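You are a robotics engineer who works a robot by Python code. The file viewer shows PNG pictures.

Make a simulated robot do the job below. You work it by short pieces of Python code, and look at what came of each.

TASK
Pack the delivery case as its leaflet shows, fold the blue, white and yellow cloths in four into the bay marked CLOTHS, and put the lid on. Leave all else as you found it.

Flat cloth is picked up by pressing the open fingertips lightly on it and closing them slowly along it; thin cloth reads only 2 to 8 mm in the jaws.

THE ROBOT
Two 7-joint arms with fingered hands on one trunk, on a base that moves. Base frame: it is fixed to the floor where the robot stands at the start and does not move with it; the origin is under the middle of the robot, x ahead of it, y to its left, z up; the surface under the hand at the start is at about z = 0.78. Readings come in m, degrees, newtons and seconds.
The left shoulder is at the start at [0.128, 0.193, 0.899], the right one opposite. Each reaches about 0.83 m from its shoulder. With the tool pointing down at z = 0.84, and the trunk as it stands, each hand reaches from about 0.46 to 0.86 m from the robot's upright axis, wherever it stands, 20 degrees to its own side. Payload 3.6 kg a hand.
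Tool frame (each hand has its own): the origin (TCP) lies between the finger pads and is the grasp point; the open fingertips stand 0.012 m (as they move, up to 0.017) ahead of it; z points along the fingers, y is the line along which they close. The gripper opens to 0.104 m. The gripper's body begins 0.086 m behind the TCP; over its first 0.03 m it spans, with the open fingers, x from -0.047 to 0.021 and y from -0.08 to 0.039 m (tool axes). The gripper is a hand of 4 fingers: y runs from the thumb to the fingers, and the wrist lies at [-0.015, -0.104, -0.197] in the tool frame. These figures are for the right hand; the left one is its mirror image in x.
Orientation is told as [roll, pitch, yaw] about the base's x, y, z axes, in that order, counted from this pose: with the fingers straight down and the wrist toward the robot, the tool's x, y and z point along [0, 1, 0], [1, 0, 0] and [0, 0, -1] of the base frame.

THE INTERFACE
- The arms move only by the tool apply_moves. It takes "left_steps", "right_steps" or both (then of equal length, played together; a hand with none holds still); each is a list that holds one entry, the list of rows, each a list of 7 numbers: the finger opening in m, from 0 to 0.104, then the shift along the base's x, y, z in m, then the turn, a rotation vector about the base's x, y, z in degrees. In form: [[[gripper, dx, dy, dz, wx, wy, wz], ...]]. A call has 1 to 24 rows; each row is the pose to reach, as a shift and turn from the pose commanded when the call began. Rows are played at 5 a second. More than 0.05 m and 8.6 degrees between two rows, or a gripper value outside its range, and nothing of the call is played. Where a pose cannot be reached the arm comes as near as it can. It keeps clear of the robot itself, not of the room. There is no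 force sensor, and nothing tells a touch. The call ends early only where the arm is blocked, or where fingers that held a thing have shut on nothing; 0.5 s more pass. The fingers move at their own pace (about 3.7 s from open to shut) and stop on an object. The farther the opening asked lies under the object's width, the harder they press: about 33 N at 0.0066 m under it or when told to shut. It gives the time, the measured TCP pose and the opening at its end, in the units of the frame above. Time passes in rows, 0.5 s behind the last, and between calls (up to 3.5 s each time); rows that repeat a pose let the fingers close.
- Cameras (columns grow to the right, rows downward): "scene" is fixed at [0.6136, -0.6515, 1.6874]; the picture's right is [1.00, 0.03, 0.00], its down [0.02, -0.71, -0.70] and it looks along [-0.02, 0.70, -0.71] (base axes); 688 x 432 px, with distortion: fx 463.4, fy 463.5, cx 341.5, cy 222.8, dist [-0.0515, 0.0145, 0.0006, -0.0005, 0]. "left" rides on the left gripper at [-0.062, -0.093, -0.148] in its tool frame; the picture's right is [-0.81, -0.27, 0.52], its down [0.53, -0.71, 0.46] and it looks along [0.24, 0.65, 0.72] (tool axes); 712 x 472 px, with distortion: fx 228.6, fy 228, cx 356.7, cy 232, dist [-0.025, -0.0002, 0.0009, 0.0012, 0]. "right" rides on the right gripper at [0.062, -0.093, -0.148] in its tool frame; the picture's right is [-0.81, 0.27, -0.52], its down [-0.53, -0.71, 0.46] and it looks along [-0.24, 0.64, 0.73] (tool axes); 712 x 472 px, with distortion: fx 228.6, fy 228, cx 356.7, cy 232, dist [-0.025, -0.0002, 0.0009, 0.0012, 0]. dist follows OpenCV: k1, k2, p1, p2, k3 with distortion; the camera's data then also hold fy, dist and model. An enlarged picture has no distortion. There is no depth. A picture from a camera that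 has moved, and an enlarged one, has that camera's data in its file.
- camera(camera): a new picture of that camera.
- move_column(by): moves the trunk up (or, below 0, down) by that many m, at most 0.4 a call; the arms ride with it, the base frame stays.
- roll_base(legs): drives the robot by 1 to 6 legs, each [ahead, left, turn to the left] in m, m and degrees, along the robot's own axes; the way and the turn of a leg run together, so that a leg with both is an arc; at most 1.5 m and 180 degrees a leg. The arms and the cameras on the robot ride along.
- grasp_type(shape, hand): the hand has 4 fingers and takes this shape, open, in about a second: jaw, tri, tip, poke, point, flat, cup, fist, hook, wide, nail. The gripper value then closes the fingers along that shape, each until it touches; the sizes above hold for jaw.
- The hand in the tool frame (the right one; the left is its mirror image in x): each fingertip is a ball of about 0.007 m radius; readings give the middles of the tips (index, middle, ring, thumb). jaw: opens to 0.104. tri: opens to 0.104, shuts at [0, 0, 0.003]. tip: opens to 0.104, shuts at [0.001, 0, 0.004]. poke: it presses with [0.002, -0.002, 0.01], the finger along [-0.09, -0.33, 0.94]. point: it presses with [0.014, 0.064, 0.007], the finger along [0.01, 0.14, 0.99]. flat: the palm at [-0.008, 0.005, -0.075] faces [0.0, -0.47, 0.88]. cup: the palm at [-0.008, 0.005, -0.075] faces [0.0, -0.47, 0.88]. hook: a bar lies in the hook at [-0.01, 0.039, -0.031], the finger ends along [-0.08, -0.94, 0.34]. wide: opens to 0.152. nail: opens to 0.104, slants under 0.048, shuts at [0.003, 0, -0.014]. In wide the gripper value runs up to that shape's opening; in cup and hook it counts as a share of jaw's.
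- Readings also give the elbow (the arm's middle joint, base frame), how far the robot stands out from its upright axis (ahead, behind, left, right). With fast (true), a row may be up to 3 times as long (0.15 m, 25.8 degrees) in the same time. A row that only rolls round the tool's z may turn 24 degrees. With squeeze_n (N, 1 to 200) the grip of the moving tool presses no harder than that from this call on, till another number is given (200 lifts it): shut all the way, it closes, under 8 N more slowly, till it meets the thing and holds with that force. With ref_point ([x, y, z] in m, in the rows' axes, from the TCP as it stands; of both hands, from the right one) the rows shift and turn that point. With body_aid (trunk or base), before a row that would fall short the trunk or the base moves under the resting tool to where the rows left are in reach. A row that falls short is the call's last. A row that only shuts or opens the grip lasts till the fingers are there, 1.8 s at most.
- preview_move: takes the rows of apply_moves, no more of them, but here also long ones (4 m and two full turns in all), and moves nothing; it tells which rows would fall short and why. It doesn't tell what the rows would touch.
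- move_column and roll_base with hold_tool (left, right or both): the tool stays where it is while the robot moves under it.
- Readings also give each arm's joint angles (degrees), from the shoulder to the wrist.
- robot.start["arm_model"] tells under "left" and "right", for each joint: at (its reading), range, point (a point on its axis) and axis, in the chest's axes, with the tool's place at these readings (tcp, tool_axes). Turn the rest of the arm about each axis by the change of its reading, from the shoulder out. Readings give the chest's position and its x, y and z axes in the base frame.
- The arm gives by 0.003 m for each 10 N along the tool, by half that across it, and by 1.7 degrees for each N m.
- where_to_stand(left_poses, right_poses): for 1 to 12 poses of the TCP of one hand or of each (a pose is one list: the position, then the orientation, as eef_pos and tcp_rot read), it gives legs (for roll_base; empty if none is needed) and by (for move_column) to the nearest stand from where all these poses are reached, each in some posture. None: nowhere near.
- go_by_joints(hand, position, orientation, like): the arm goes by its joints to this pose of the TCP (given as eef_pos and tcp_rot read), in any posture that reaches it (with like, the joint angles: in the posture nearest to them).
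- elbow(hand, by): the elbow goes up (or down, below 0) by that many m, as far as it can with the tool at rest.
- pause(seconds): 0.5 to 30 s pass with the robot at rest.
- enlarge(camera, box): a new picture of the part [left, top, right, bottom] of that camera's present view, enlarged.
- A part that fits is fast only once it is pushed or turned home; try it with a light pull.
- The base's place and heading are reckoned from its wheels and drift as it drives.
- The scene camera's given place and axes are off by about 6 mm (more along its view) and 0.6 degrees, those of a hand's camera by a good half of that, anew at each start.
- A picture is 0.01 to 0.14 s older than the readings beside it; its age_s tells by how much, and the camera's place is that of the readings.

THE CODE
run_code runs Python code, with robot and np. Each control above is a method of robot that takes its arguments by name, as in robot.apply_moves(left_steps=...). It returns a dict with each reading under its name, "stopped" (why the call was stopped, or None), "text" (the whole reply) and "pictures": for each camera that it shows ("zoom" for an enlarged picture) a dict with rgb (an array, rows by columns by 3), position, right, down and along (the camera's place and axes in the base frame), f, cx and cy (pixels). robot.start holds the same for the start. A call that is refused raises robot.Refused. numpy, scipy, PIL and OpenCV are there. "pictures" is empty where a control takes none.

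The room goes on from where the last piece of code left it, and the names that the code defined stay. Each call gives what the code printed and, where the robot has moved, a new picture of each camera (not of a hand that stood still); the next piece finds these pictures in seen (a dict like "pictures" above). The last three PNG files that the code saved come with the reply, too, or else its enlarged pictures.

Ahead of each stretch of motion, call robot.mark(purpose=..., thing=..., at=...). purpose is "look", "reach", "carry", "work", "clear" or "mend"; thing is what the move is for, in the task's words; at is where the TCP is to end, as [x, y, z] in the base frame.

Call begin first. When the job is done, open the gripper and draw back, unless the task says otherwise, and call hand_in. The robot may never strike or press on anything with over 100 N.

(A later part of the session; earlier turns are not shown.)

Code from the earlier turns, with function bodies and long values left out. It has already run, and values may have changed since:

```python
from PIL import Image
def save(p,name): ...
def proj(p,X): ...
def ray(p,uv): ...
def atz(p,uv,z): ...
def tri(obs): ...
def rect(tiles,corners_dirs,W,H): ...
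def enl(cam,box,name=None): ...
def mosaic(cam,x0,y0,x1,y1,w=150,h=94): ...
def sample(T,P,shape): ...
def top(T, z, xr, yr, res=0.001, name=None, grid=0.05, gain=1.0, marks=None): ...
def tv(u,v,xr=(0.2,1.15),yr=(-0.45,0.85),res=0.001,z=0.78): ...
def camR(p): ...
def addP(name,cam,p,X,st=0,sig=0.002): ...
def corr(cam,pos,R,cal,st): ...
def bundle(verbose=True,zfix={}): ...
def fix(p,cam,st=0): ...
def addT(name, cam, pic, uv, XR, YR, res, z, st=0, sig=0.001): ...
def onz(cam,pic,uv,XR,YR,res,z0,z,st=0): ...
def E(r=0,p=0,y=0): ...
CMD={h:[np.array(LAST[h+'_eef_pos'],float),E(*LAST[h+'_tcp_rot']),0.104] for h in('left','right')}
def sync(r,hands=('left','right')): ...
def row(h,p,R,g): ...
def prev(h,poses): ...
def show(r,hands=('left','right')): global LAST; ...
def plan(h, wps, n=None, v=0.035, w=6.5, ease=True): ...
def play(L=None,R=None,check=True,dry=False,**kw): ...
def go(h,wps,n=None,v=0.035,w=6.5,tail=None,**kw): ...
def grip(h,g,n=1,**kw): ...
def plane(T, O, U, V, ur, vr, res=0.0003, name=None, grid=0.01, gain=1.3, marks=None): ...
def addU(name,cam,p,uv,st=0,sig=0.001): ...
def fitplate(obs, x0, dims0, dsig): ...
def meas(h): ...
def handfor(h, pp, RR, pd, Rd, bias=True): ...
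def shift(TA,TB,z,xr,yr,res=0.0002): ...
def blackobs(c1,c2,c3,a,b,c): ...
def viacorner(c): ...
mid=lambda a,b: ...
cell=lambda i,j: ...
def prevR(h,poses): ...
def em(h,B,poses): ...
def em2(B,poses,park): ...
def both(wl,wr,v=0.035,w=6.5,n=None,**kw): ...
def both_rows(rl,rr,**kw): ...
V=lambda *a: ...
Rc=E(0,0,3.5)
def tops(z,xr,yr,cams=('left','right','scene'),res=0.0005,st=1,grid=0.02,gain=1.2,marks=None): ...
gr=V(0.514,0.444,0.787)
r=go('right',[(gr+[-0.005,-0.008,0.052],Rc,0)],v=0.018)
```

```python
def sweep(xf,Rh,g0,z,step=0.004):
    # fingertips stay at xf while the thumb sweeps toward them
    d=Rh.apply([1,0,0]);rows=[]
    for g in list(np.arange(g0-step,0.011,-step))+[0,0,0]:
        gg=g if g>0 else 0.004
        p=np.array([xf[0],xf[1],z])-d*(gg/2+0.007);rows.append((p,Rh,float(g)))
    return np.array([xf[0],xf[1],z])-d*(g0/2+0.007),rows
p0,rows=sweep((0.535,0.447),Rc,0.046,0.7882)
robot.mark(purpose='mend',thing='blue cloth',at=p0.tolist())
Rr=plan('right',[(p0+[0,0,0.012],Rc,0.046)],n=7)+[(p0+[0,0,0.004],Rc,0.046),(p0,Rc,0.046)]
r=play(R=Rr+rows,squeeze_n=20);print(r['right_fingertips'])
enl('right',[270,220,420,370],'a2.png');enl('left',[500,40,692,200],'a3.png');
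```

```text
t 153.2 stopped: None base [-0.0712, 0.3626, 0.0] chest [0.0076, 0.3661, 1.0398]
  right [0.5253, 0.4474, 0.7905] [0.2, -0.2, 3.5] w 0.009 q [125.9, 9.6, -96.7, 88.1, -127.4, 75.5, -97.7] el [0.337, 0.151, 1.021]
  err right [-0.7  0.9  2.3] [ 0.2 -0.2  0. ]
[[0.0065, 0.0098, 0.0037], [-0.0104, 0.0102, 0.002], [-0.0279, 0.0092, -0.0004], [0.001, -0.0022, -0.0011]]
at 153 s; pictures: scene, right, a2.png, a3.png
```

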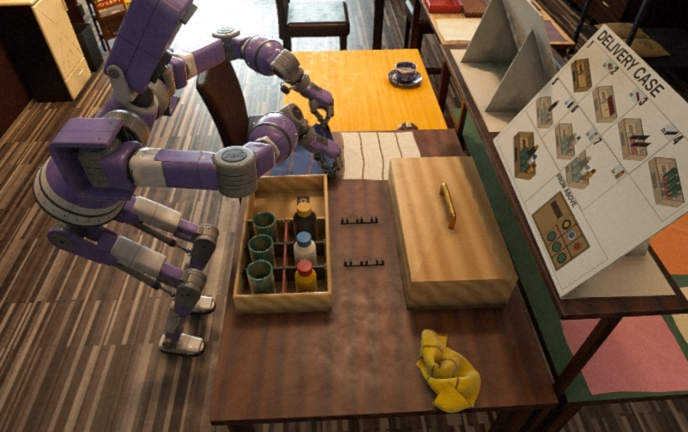

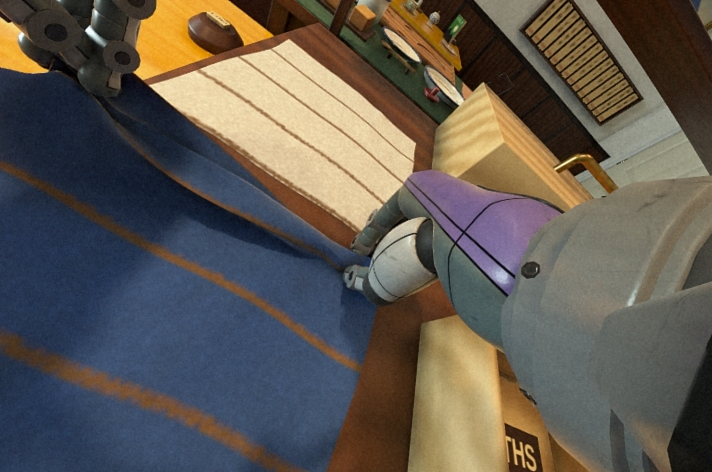

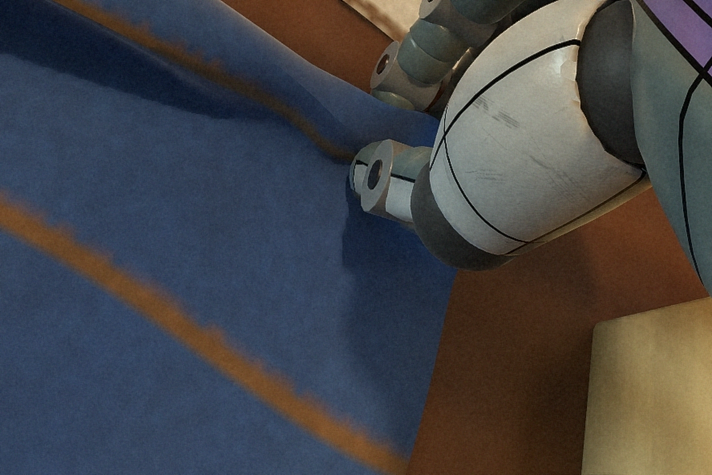

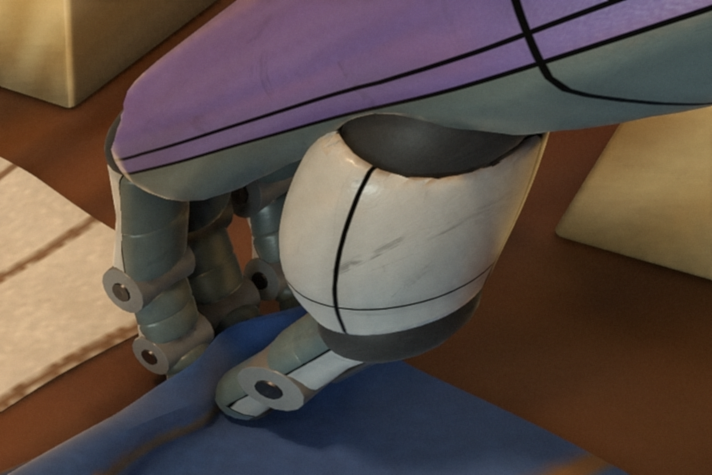

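```python
robot.mark(purpose='work',thing='blue cloth',at=[0.51,0.44,0.84])
p=CMD['right'][0]
r=go('right',[(p+[0,0,0.012],Rc,0),(V(0.512,0.441,0.84),Rc,0)],v=0.014);print(r['right_fingertips'])
enl('right',[200,180,420,370],'a2.png');enl('left',[470,0,692,200],'a3.png');
```

```text
t 155.3 stopped: None base [-0.0712, 0.3626, 0.0] chest [0.008, 0.3662, 1.0398]
  right [0.5119, 0.4416, 0.8399] [0.1, 0.0, 3.5] w 0.0023 q [130.7, 11.6, -93.4, 92.8, -122.7, 80.3, -98.2] el [0.335, 0.14, 1.049]
  err right [-0.1  0.6 -0.1] [0.1 0.  0. ]
[[0.0065, 0.0098, 0.004], [-0.0104, 0.0081, 0.0038], [-0.0274, 0.0033, 0.0005], [0.0001, -0.0014, 0.001]]
at 156 s; pictures: scene, right, a2.png, a3.png
```

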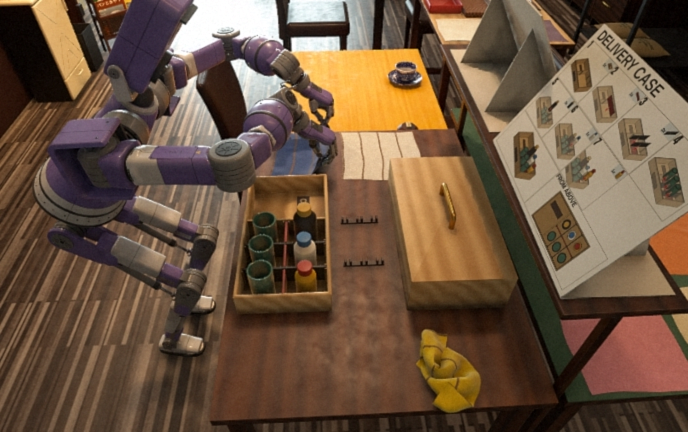

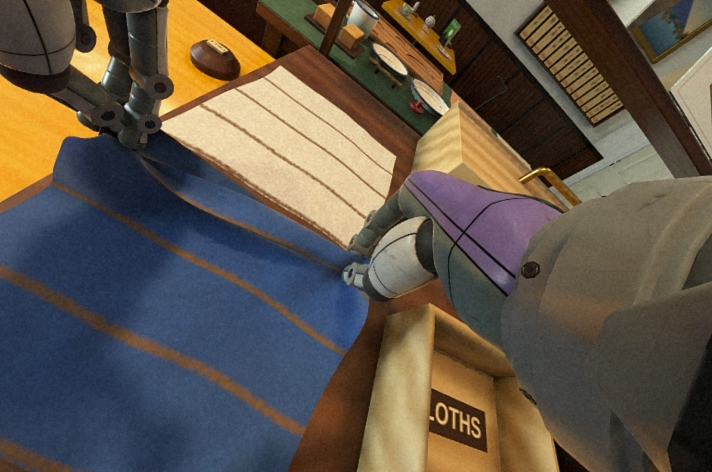

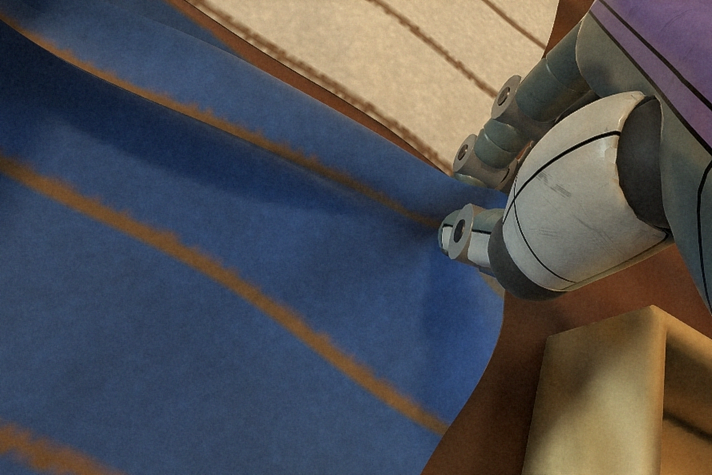

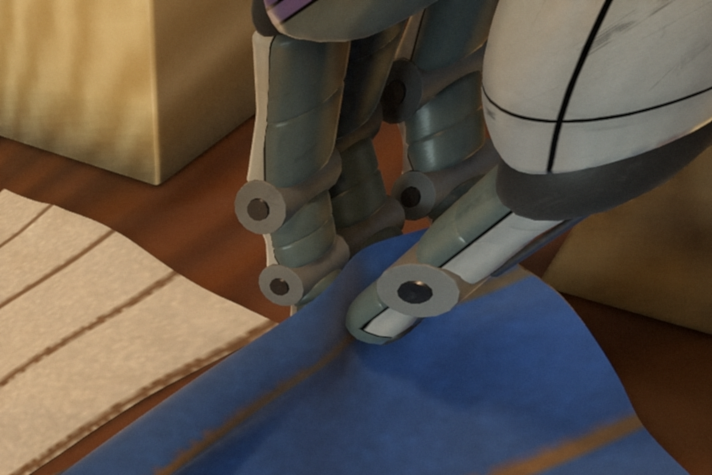

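```python
def pair(x,y,z,half=0.097,dz=0,yaw=3.5):
    e=E(0,0,yaw).apply([0,1,0]);c=V(x,y,z);return c+half*e+[0,0,dz/2],c-half*e-[0,0,dz/2]
def go2(cs,g=0,v=0.03,n=None,Rl=None,Rr=None,**kw):
    P=[pair(*c) for c in cs]
    return both([(p[0],Rl or Rc,g) for p in P],[(p[1],Rr or Rc,g) for p in P],v=v,n=n,**kw)
robot.mark(purpose='work',thing='blue cloth',at=[0.54,0.62,1.0])
r=go2([(0.52,0.531,0.92),(0.545,0.528,1.005)],v=0.025)
print(r['left_fingertips'],r['right_fingertips'])
enl('scene',[250,70,400,200],'a1.png');
```

```text
t 158.1 stopped: None base [-0.0712, 0.3626, 0.0] chest [0.0075, 0.3661, 1.0415]
  left [0.5385, 0.6246, 1.0055] [0.0, 0.1, 3.3] w 0.0 q [137.4, 53.2, -73.3, 94.1, 73.1, -87.9, 41.7] el [0.226, 0.793, 1.078]
  right [0.5508, 0.4321, 1.0056] [0.2, 0.0, 3.5] w 0.0023 q [144.3, 7.8, -83.3, 73.8, -108.3, 86.5, -117.5] el [0.321, 0.161, 1.129]
  err left [-0.6 -0.2  0.5] [-0.   0.1 -0.2]
  err right [-0.1  0.9  0.6] [ 0.2  0.  -0. ]
[[-0.0118, 0.0049, 0.0033], [0.0099, -0.0001, 0.0], [0.0251, -0.004, -0.0665], [-0.0029, 0.0083, -0.0029]] [[0.0065, 0.0098, 0.004], [-0.0104, 0.0081, 0.0038], [-0.0274, 0.0033, 0.0005], [0.0001, -0.0014, 0.001]]
at 158 s; pictures: scene, right, left, a1.png
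```

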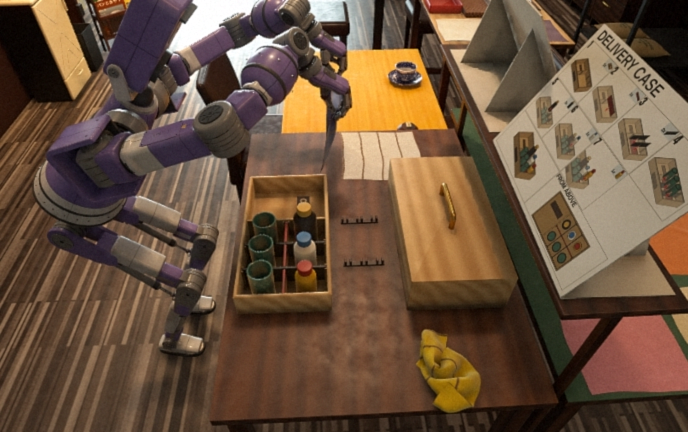

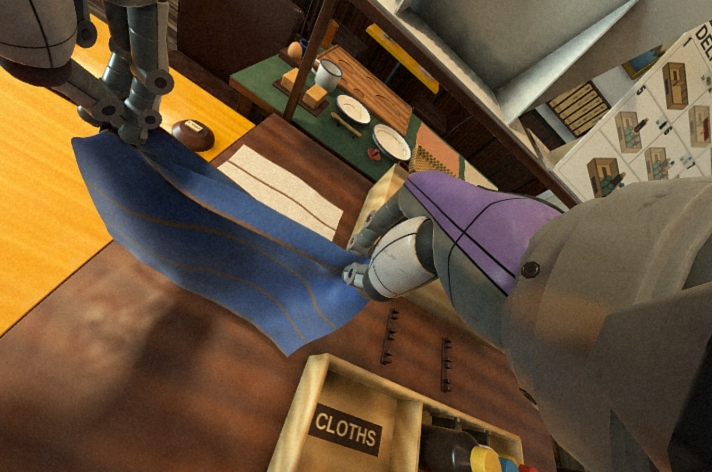

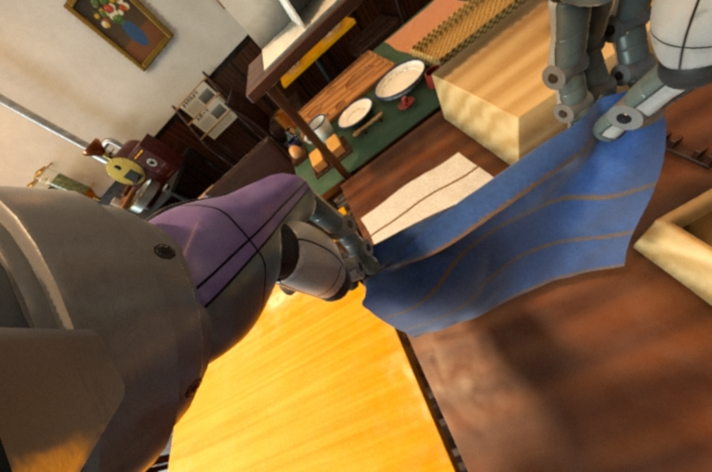

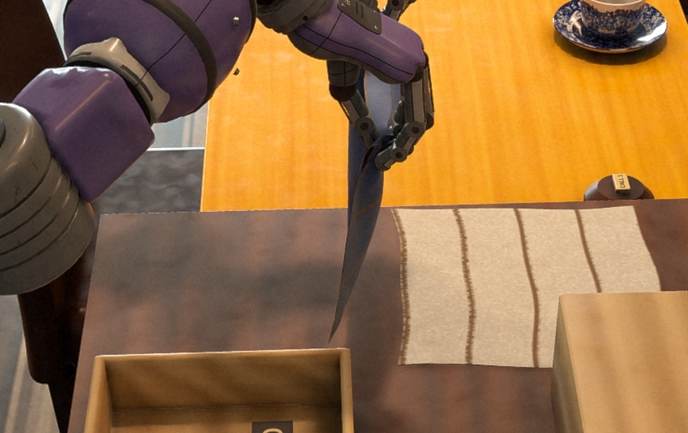

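```python
def cams(st=1):
    return [fix(robot.camera(camera=c)['pictures'][c],c,st) for c in('left','right','scene')]
cl,cr,cs=cams()
print(tri([(cl,(624,266)),(cr,(288,357))]),tri([(cl,(412,335)),(cr,(110,236))]),tri([(cl,(624,266)),(cr,(288,357)),(cs,(322.5,172))]))
```

```text
(array([0.5087, 0.401 , 0.8047]), [0.0006, 0.0006]) (array([0.5204, 0.6477, 0.8404]), [0.0, 0.0]) (array([0.5094, 0.4049, 0.8148]), [0.0029, 0.0022, 0.0047])
at 160 s; pictures: none, as the robot has not moved
```

```python
robot.mark(purpose='work',thing='blue cloth',at=[0.40,0.62,0.87])
r=go2([(0.572,0.528,0.995),(0.555,0.526,0.976),(0.50,0.523,0.966),(0.455,0.52,0.938),(0.425,0.518,0.905)],v=0.02)
enl('scene',[250,100,370,200],'a1.png');
```

```text
t 162.8 stopped: None base [-0.0712, 0.3626, 0.0] chest [0.0078, 0.3662, 1.0406]
  left [0.4188, 0.615, 0.9054] [0.0, -0.1, 3.3] w 0.0 q [126.6, 72.6, -74.2, 130.2, 68.1, -83.7, 60.2] el [0.143, 0.848, 1.037]
  right [0.4309, 0.422, 0.9052] [0.1, 0.0, 3.4] w 0.0023 q [137.9, 17.0, -87.8, 111.7, -114.8, 91.8, -89.1] el [0.325, 0.111, 1.091]
  err left [-0.3  0.2  0.4] [ 0.  -0.1 -0.2]
  err right [-0.   0.8  0.2] [ 0.1  0.  -0.1]
at 163 s; pictures: scene, right, left, a1.png
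```

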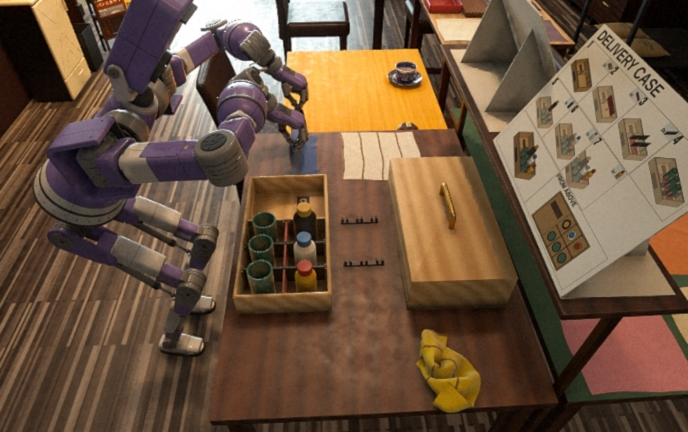

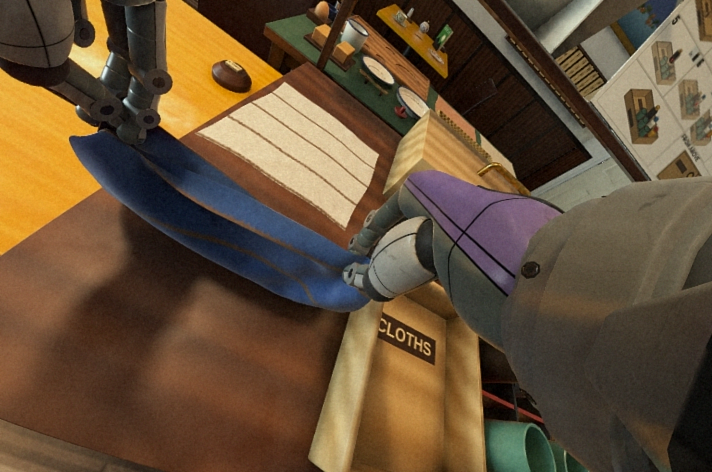

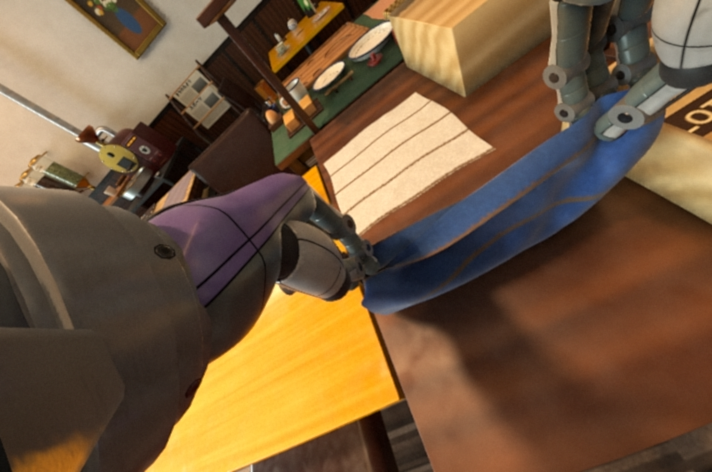

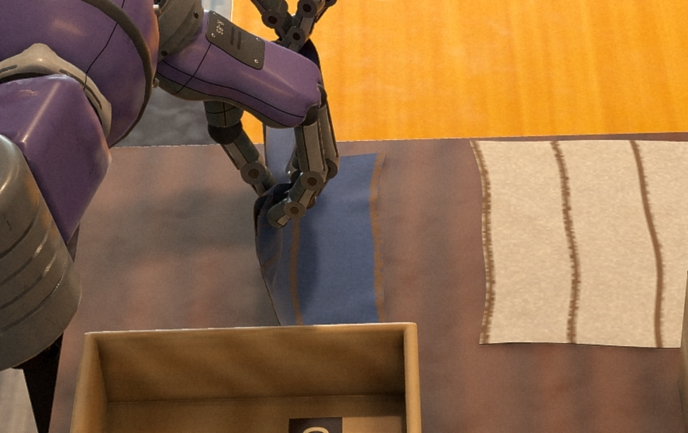

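```python
r=go2([(0.398,0.516,0.878),(0.388,0.516,0.856)],v=0.02)
tops(0.78,(0.30,0.60),(0.34,0.70),cams=('scene',));enl('scene',[250,100,370,200],'a1.png');
```

```text
t 164.4 stopped: None base [-0.0712, 0.3626, 0.0] chest [0.0078, 0.3662, 1.0406]
  left [0.3817, 0.6131, 0.8557] [0.0, 0.0, 3.3] w 0.0 q [119.7, 78.5, -76.9, 139.8, 60.5, -79.3, 66.1] el [0.113, 0.859, 1.025]
  right [0.3938, 0.4198, 0.8561] [0.1, -0.1, 3.4] w 0.0023 q [133.8, 16.9, -92.0, 120.5, -120.3, 93.2, -79.9] el [0.329, 0.112, 1.067]
  err left [-0.4  0.3 -0.3] [ 0.   0.  -0.2]
  err right [-0.1  0.6  0.1] [ 0.1 -0.1 -0.1]
at 164 s; pictures: scene, right, left, t_scene.png, a1.png
```

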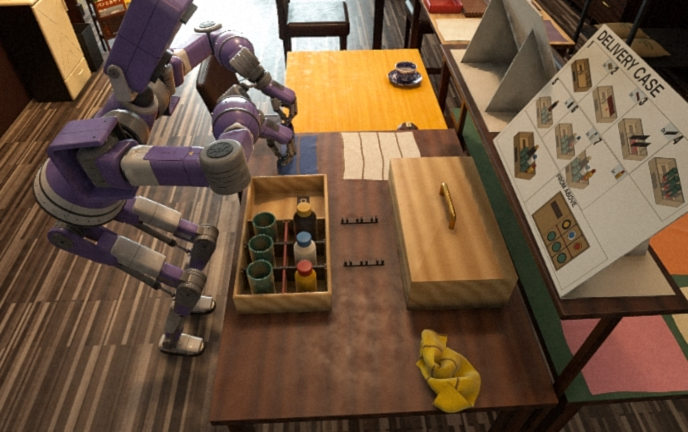

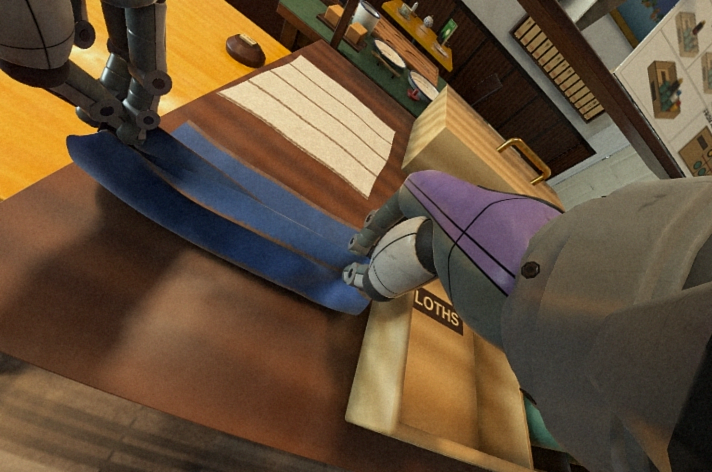

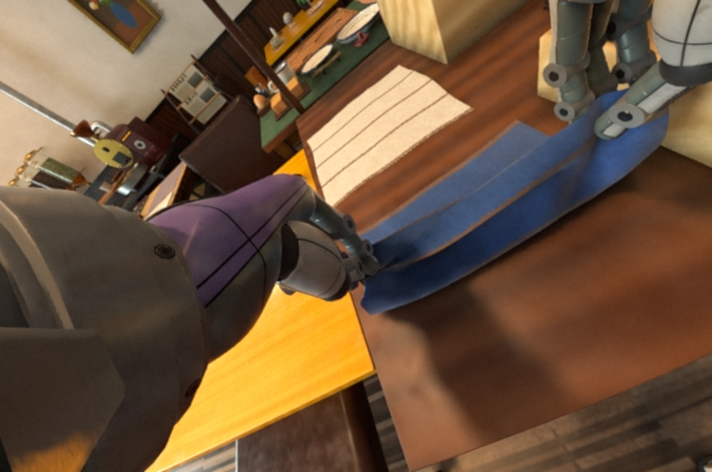

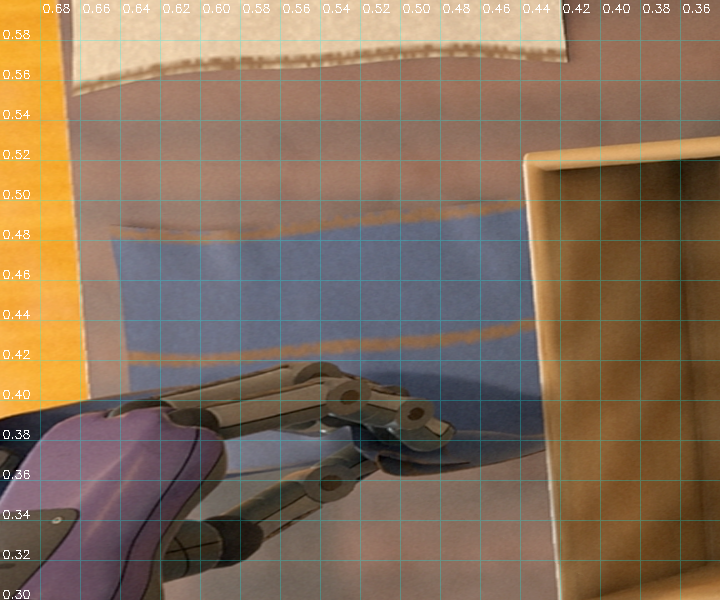

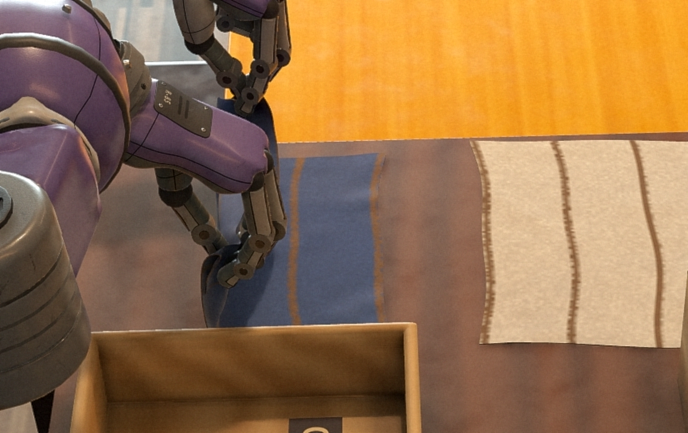

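```python
Rt=E(0,0,4)*E(0,-28,0);Rm=E(0,0,4)*E(0,-18,0)
fl=V(0.428,0.620,0.806);fr=V(0.446,0.421,0.806)
robot.mark(purpose='work',thing='blue cloth',at=fl.tolist())
r=both([(fl+[-0.018,-0.003,0.04],Rm,0),(fl+[0,0,0.022],Rt,0),(fl,Rt,0)],[(fr+[-0.02,-0.002,0.04],Rm,0),(fr+[0,0,0.022],Rt,0),(fr,Rt,0)],v=0.015,w=5)
enl('scene',[250,100,370,200],'a1.png');
```

```text
PREVIEW 10 left hand would fall short: row 5, 6, 7, 8 (row 5: joint 4 at its end (1 is at the shoulder); short by 0.007 m and 5.0 degrees; another posture of the arm reaches the last pose; with body_aid the robot looks for a place from which the rows are in reach)
left fingertips at the last pose, as now bent (base frame): [[0.434, 0.61, 0.806], [0.427, 0.63, 0.806], [0.392, 0.643, 0.862], [0.434, 0.619, 0.812]]
right fingertips at the last pose, as now bent (base frame): [[0.456, 0.428, 0.807], [0.455, 0.411, 0.807], [0.451, 0.395, 0.808], [0.444, 0.422, 0.804]]
Traceback (most recent call last):
  File "code72", line 5, in <module>
    r=both([(fl+[-0.018,-0.003,0.04],Rm,0),(fl+[0,0,0.022],Rt,0),(fl,Rt,0)],[(fr+[-0.02,-0.002,0.04],Rm,0),(fr+[0,0,0.022],Rt,0),(fr,Rt,0)],v=0.015,w=5)
  File "code61", line 4, in both
    return play(L=plan('left',wl,N,v,w),R=plan('right',wr,N,v,w),**kw)
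  File "code11", line 32, in play
    raise RuntimeError('short')
RuntimeError: short
at 164 s; pictures: scene
```

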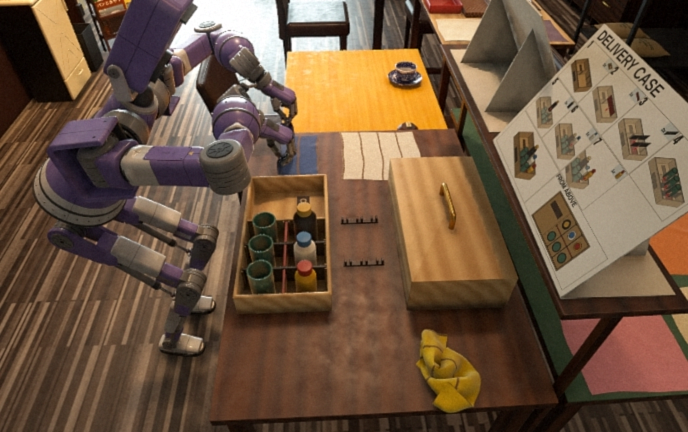

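```python
Rtl=E(0,0,4)*E(0,-17,0);Rml=E(0,0,4)*E(0,-9,0)
r=both([(fl+[-0.018,-0.003,0.04],Rml,0),(fl+[0,0,0.022],Rtl,0),(fl,Rtl,0)],[(fr+[-0.02,-0.002,0.04],Rm,0),(fr+[0,0,0.022],Rt,0),(fr,Rt,0)],v=0.015,w=5)
enl('scene',[250,100,370,200],'a1.png');
```

```text
t 166.9 stopped: None base [-0.0712, 0.3626, 0.0] chest [0.0076, 0.3662, 1.0416]
  left [0.4277, 0.6201, 0.8058] [0.1, -16.8, 4.0] w 0.0 q [109.0, 79.0, -87.3, 139.5, 23.6, -66.1, 80.3] el [0.107, 0.86, 1.005]
  right [0.4459, 0.4214, 0.8063] [0.0, -28.0, 4.1] w 0.0027 q [132.1, 11.4, -115.1, 122.9, -158.5, 95.2, -61.5] el [0.335, 0.139, 1.049]
  err left [-0.3  0.1 -0.2] [0.1 0.2 0. ]
  err right [-0.1  0.4  0.3] [-0.   0.   0.1]
at 167 s; pictures: scene, right, left, a1.png
```

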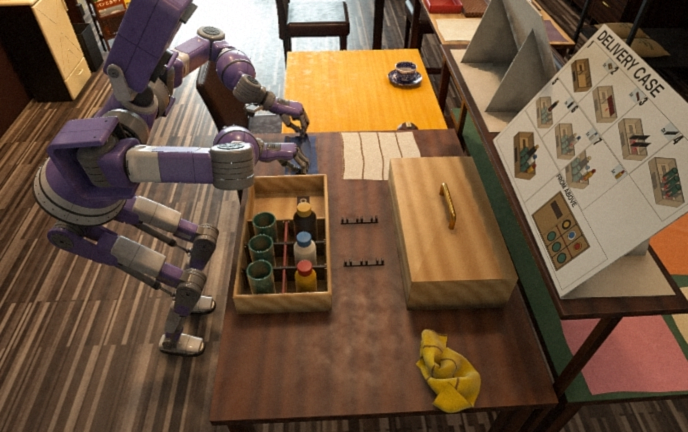

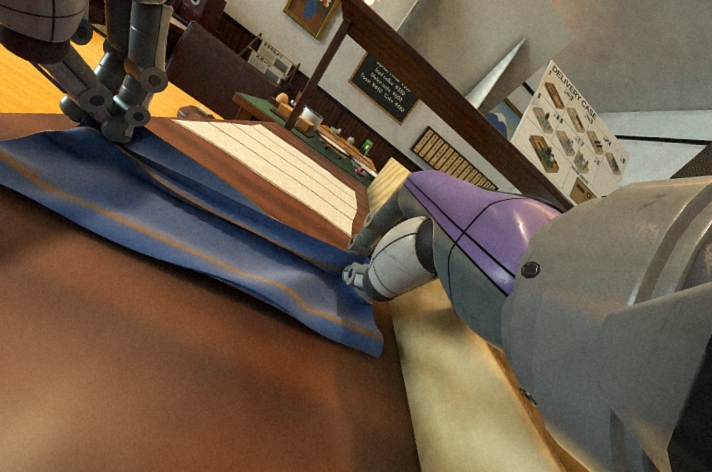

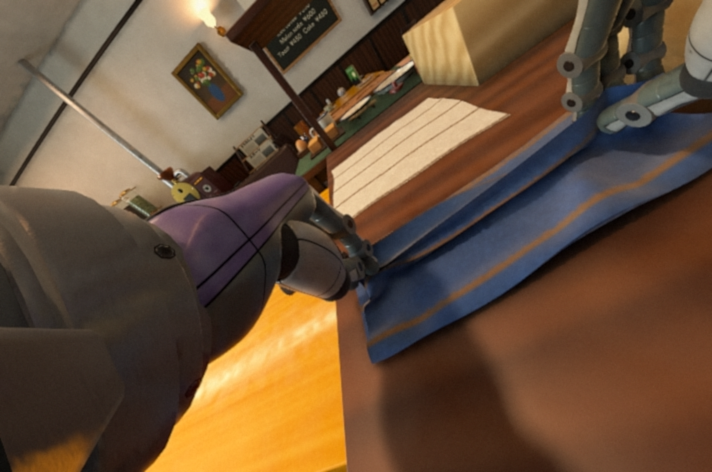

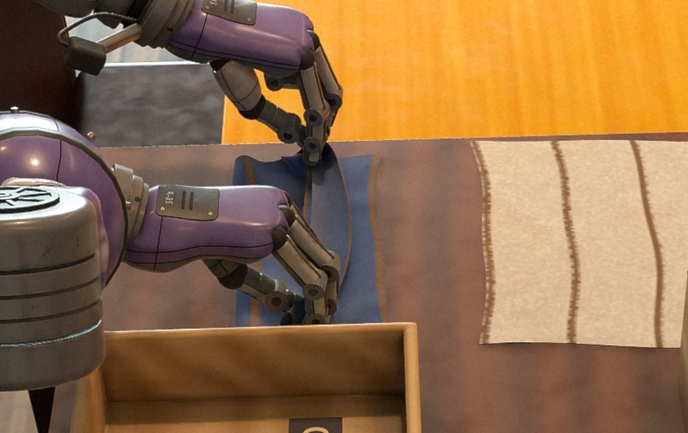

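```python
robot.mark(purpose='clear',thing='blue cloth',at=[0.45,0.62,0.88])
def relrows(h,g=0.032,n=6):
    p,R_,_=CMD[h];d=R_.apply([1,0,0]);return [(p+d*(g/2)*(k+1)/n,R_,g) for k in range(n)]
r=both_rows(relrows('left'),relrows('right'),check=False)
r=both([(V(0.452,0.622,0.85),Rtl,0.04),(V(0.455,0.625,0.89),E(0,0,-10),0.04)],[(V(0.468,0.422,0.85),Rt,0.04),(V(0.48,0.40,0.90),E(0,0,0),0.04)],v=0.025)
tops(0.784,(0.32,0.56),(0.36,0.68),res=0.0004);
```

```text
t 168.6 stopped: None base [-0.0712, 0.3626, 0.0] chest [0.0076, 0.3662, 1.0416]
  left [0.4428, 0.6216, 0.8109] [0.2, -16.8, 4.0] w 0.0312 q [109.9, 77.4, -86.1, 136.6, 25.9, -65.5, 78.5] el [0.116, 0.857, 1.004]
  right [0.4599, 0.4227, 0.8138] [0.0, -28.0, 4.1] w 0.0331 q [133.1, 12.0, -114.2, 120.8, -157.5, 92.7, -63.1] el [0.334, 0.135, 1.054]
  err left [-0.5  0.5  0.2] [0.2 0.2 0.1]
  err right [-0.2  0.7  0.3] [-0.   0.   0.1]
t 170.9 stopped: None base [-0.0712, 0.3626, 0.0] chest [0.008, 0.3662, 1.0394]
  left [0.4543, 0.6257, 0.8897] [-0.1, -0.2, -10.0] w 0.0378 q [127.8, 73.0, -79.9, 120.3, 73.1, -70.2, 39.9] el [0.141, 0.849, 1.035]
  right [0.4793, 0.401, 0.9008] [0.3, -0.1, 0.1] w 0.0398 q [142.8, 18.8, -95.6, 104.3, -112.3, 83.1, -92.0] el [0.318, 0.101, 1.11]
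  err left [-0.7  0.7 -0.3] [-0.1 -0.2 -0. ]
  err right [-0.7  1.   0.8] [ 0.3 -0.1  0.1]
at 171 s; pictures: scene, right, left, t_left.png, t_right.png, t_scene.png
```

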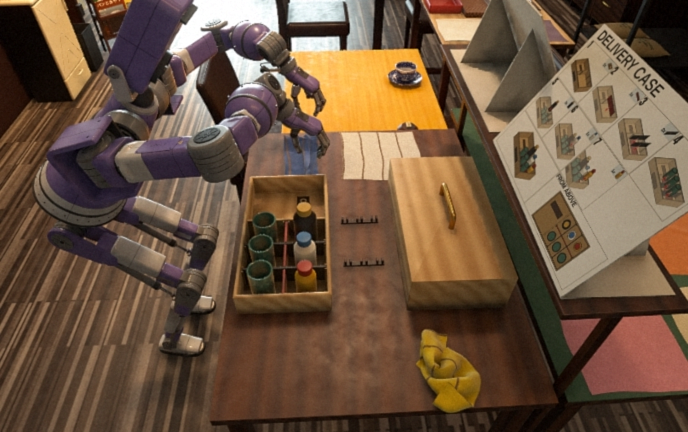

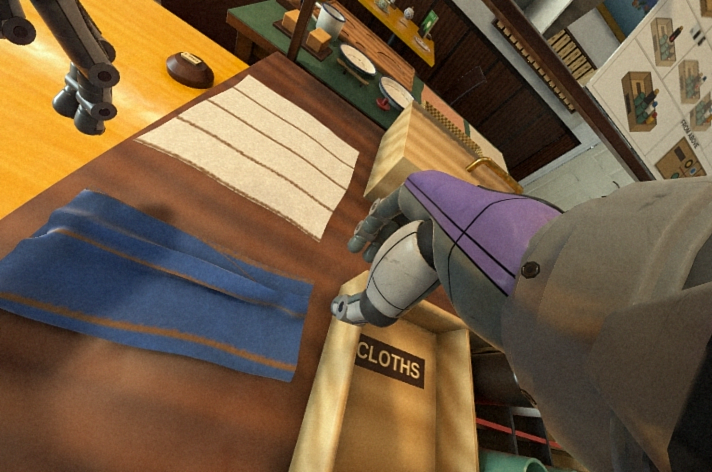

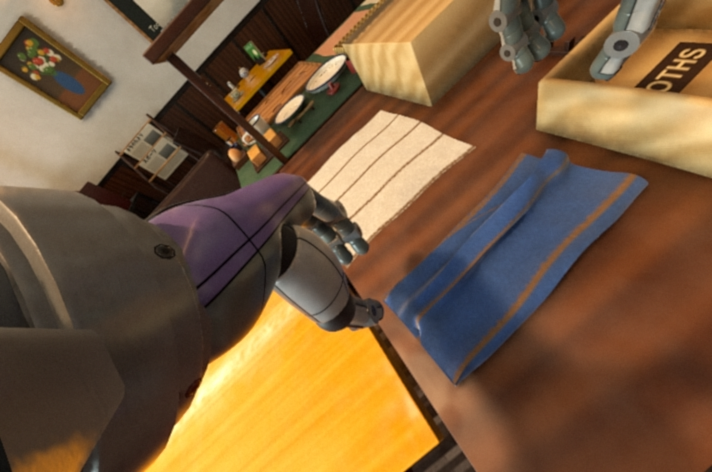

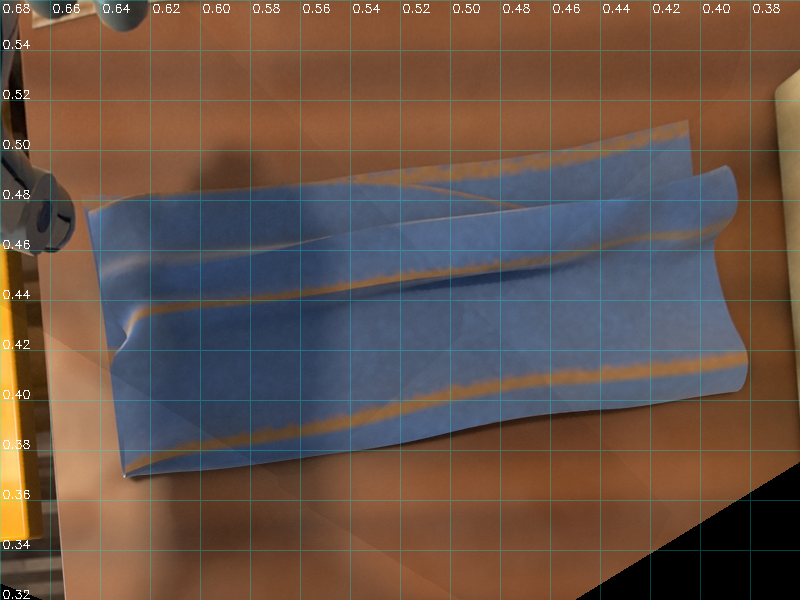

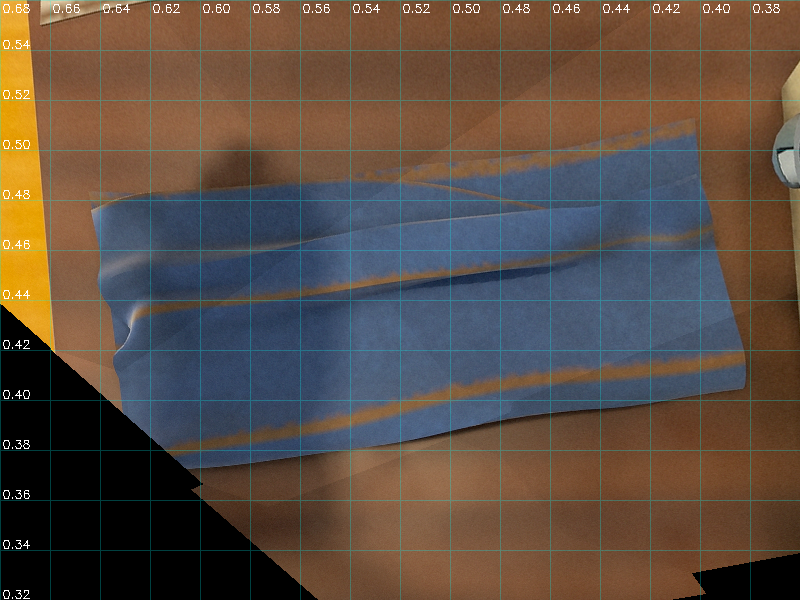

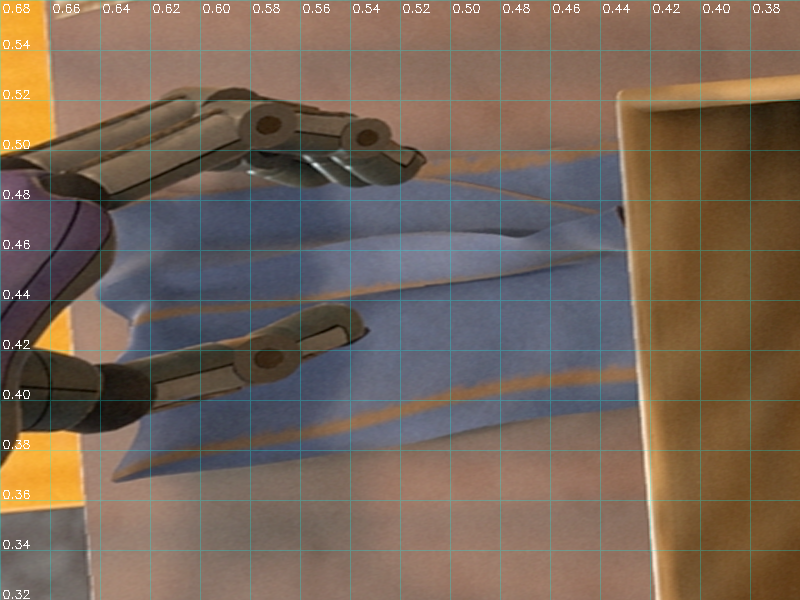

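```python
enl('left',[490,125,660,238],'a1.png');enl('right',[200,240,350,390],'a2.png');enl('scene',[270,125,340,185],'a3.png');
```

```text
at 171 s; pictures: a1.png, a2.png, a3.png
```

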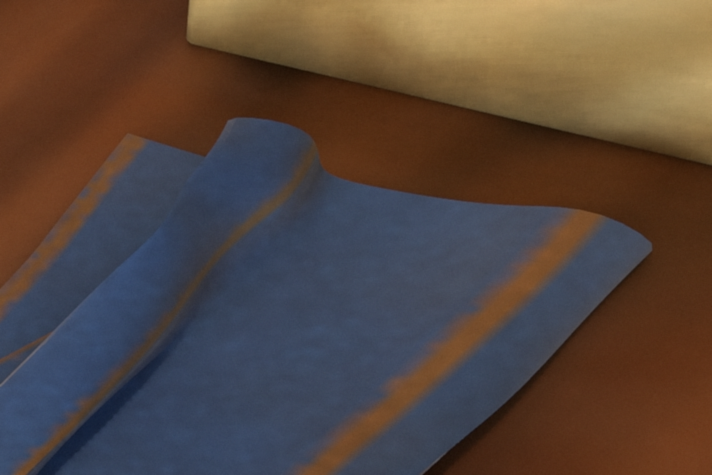

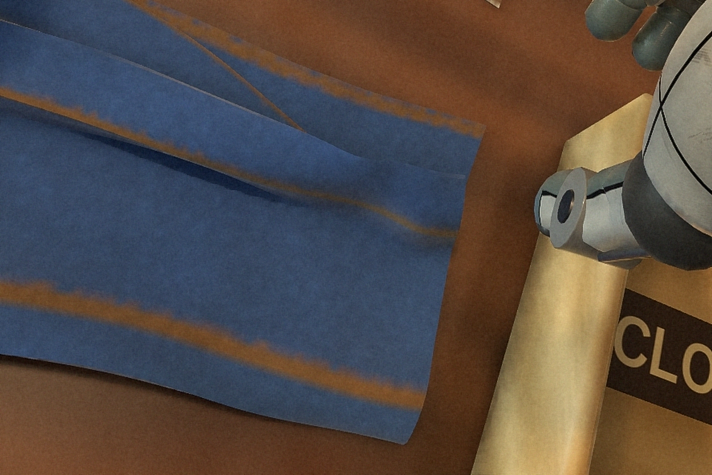

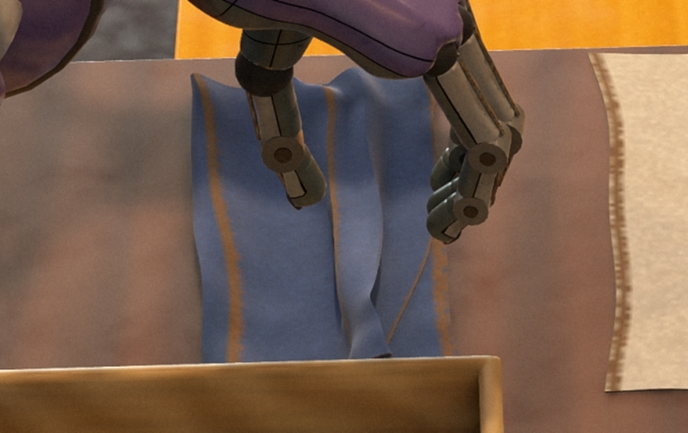

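```python
def sweep(xf,Rh,g0,z,step=0.004,gend=0.004):
    d=Rh.apply([1,0,0]);rows=[]
    for g in list(np.arange(g0-step,0.011,-step))+[0,0,0]:
        gg=g if g>0 else gend
        p=np.array([xf[0],xf[1],z])-d*(gg/2+0.007);rows.append((p,Rh,float(g)))
    return np.array([xf[0],xf[1],z])-d*(g0/2+0.007),rows
Rs=E(0,0,-82.6)
p0,rows=sweep((0.433,0.5755),Rs,0.039,0.7885)
robot.mark(purpose='reach',thing='blue cloth',at=p0.tolist())
L=plan('left',[(p0+[0.01,0.008,0.06],E(0,0,-60),0.039),(p0+[0,0,0.012],Rs,0.039)],w=7.5)+[(p0+[0,0,0.005],Rs,0.039),(p0,Rs,0.039)]
Rr=plan('right',[(V(0.50,0.30,0.99),None,0.04),(V(0.47,0.03,1.02),(0,0,0),0.04)],n=len(L))
r=play(L=L,R=Rr)
r=play(L=rows,squeeze_n=20,check=False);print(r['left_fingertips'])
enl('left',[270,200,470,400],'a1.png');enl('scene',[270,115,340,175],'a3.png');
```

```text
t 175.2 stopped: None base [-0.0712, 0.3626, 0.0] chest [0.0074, 0.366, 1.0403]
  left [0.429, 0.602, 0.7925] [0.1, -0.1, -82.6] w 0.039 q [113.0, 66.6, -79.7, 98.8, 115.1, -66.6, -57.9] el [0.17, 0.834, 0.998]
  right [0.4695, 0.0307, 1.0203] [-0.1, 0.1, 0.1] w 0.0398 q [149.0, 70.7, -82.1, 102.6, -95.9, 85.6, -148.3] el [0.144, -0.111, 1.082]
  err left [-0.6  0.2  4. ] [-0.1 -0.1  0. ]
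  err right [-0.5  0.7  0.3] [-0.1  0.1  0.1]
t 177.7 stopped: None base [-0.0712, 0.3626, 0.0] chest [0.0073, 0.3661, 1.0403]
  left [0.4316, 0.585, 0.7915] [0.0, -0.2, -82.5] w 0.0066 q [112.8, 64.7, -79.6, 99.5, 113.8, -65.5, -55.2] el [0.179, 0.829, 0.996]
  err left [-0.2  0.6  3. ] [-0.2 -0.   0.1]
[[-0.0079, 0.0083, 0.0033], [0.0096, 0.0044, 0.0011], [0.0246, -0.0036, -0.0657], [-0.0014, -0.0027, 0.0001]]
at 178 s; pictures: scene, right, left, a1.png, a3.png
```

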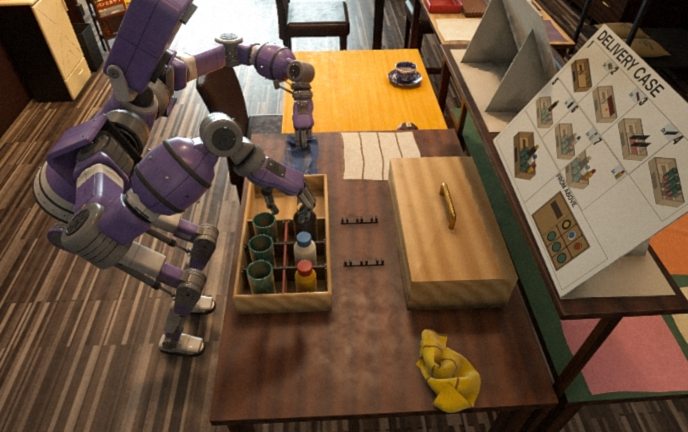

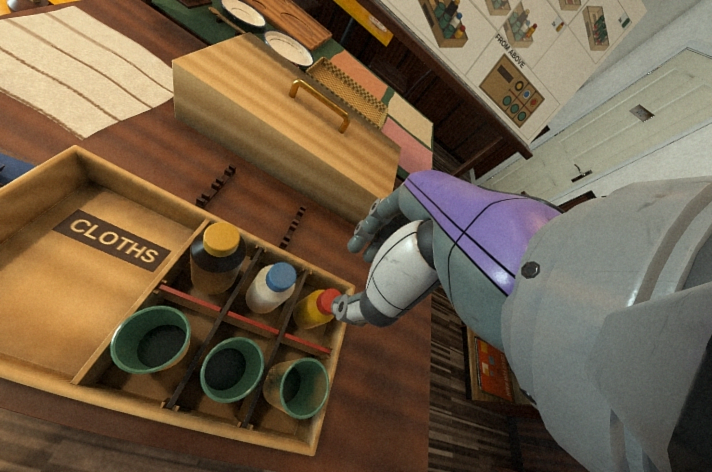

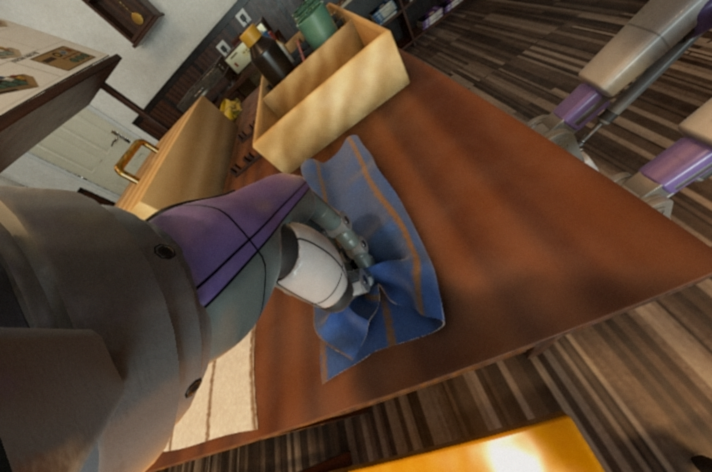

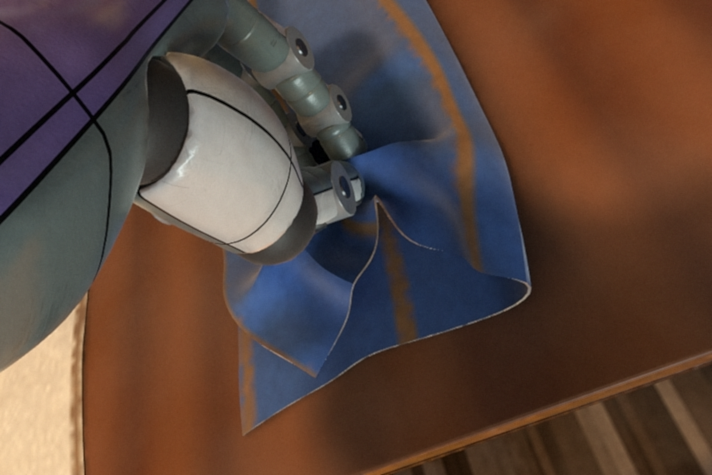

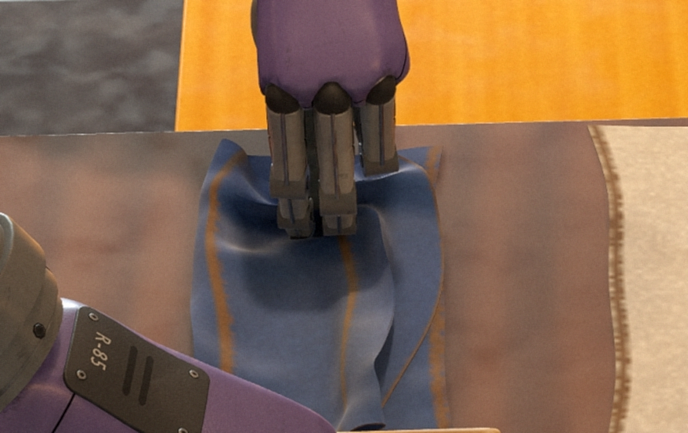

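```python
def unsweep(xf,Rh,g1,z,step=0.005,g0=0.004):
    d=Rh.apply([1,0,0]);return [(np.array([xf[0],xf[1],z])-d*(g/2+0.007),Rh,float(g)) for g in list(np.arange(g0+step,g1-0.002,step))+[g1]]
robot.mark(purpose='mend',thing='blue cloth',at=p0.tolist())
rows=unsweep((0.433,0.5755),Rs,0.030,0.7895)
pe=rows[-1][0]
r=play(L=rows+[(pe+[0,0,0.008],Rs,0.030),(pe+[0,0.004,0.016],Rs,0.04),(pe+[0,0.008,0.016],Rs,0.046),(pe+[0,0.008,0.016],Rs,0.046)],check=False)
enl('left',[270,200,470,400],'a1.png');tops(0.781,(0.34,0.52),(0.54,0.68),res=0.0003,cams=('left',),grid=0.01);
```

```text
t 179.7 stopped: None base [-0.0712, 0.3626, 0.0] chest [0.0079, 0.3662, 1.0402]
  left [0.4303, 0.6064, 0.8057] [0.0, -0.1, -82.5] w 0.0476 q [113.4, 66.9, -77.8, 98.4, 115.4, -68.8, -57.2] el [0.169, 0.835, 1.001]
  err left [0.1 1.1 0.2] [-0.1 -0.   0.1]
at 180 s; pictures: scene, left, a1.png, t_left.png
```

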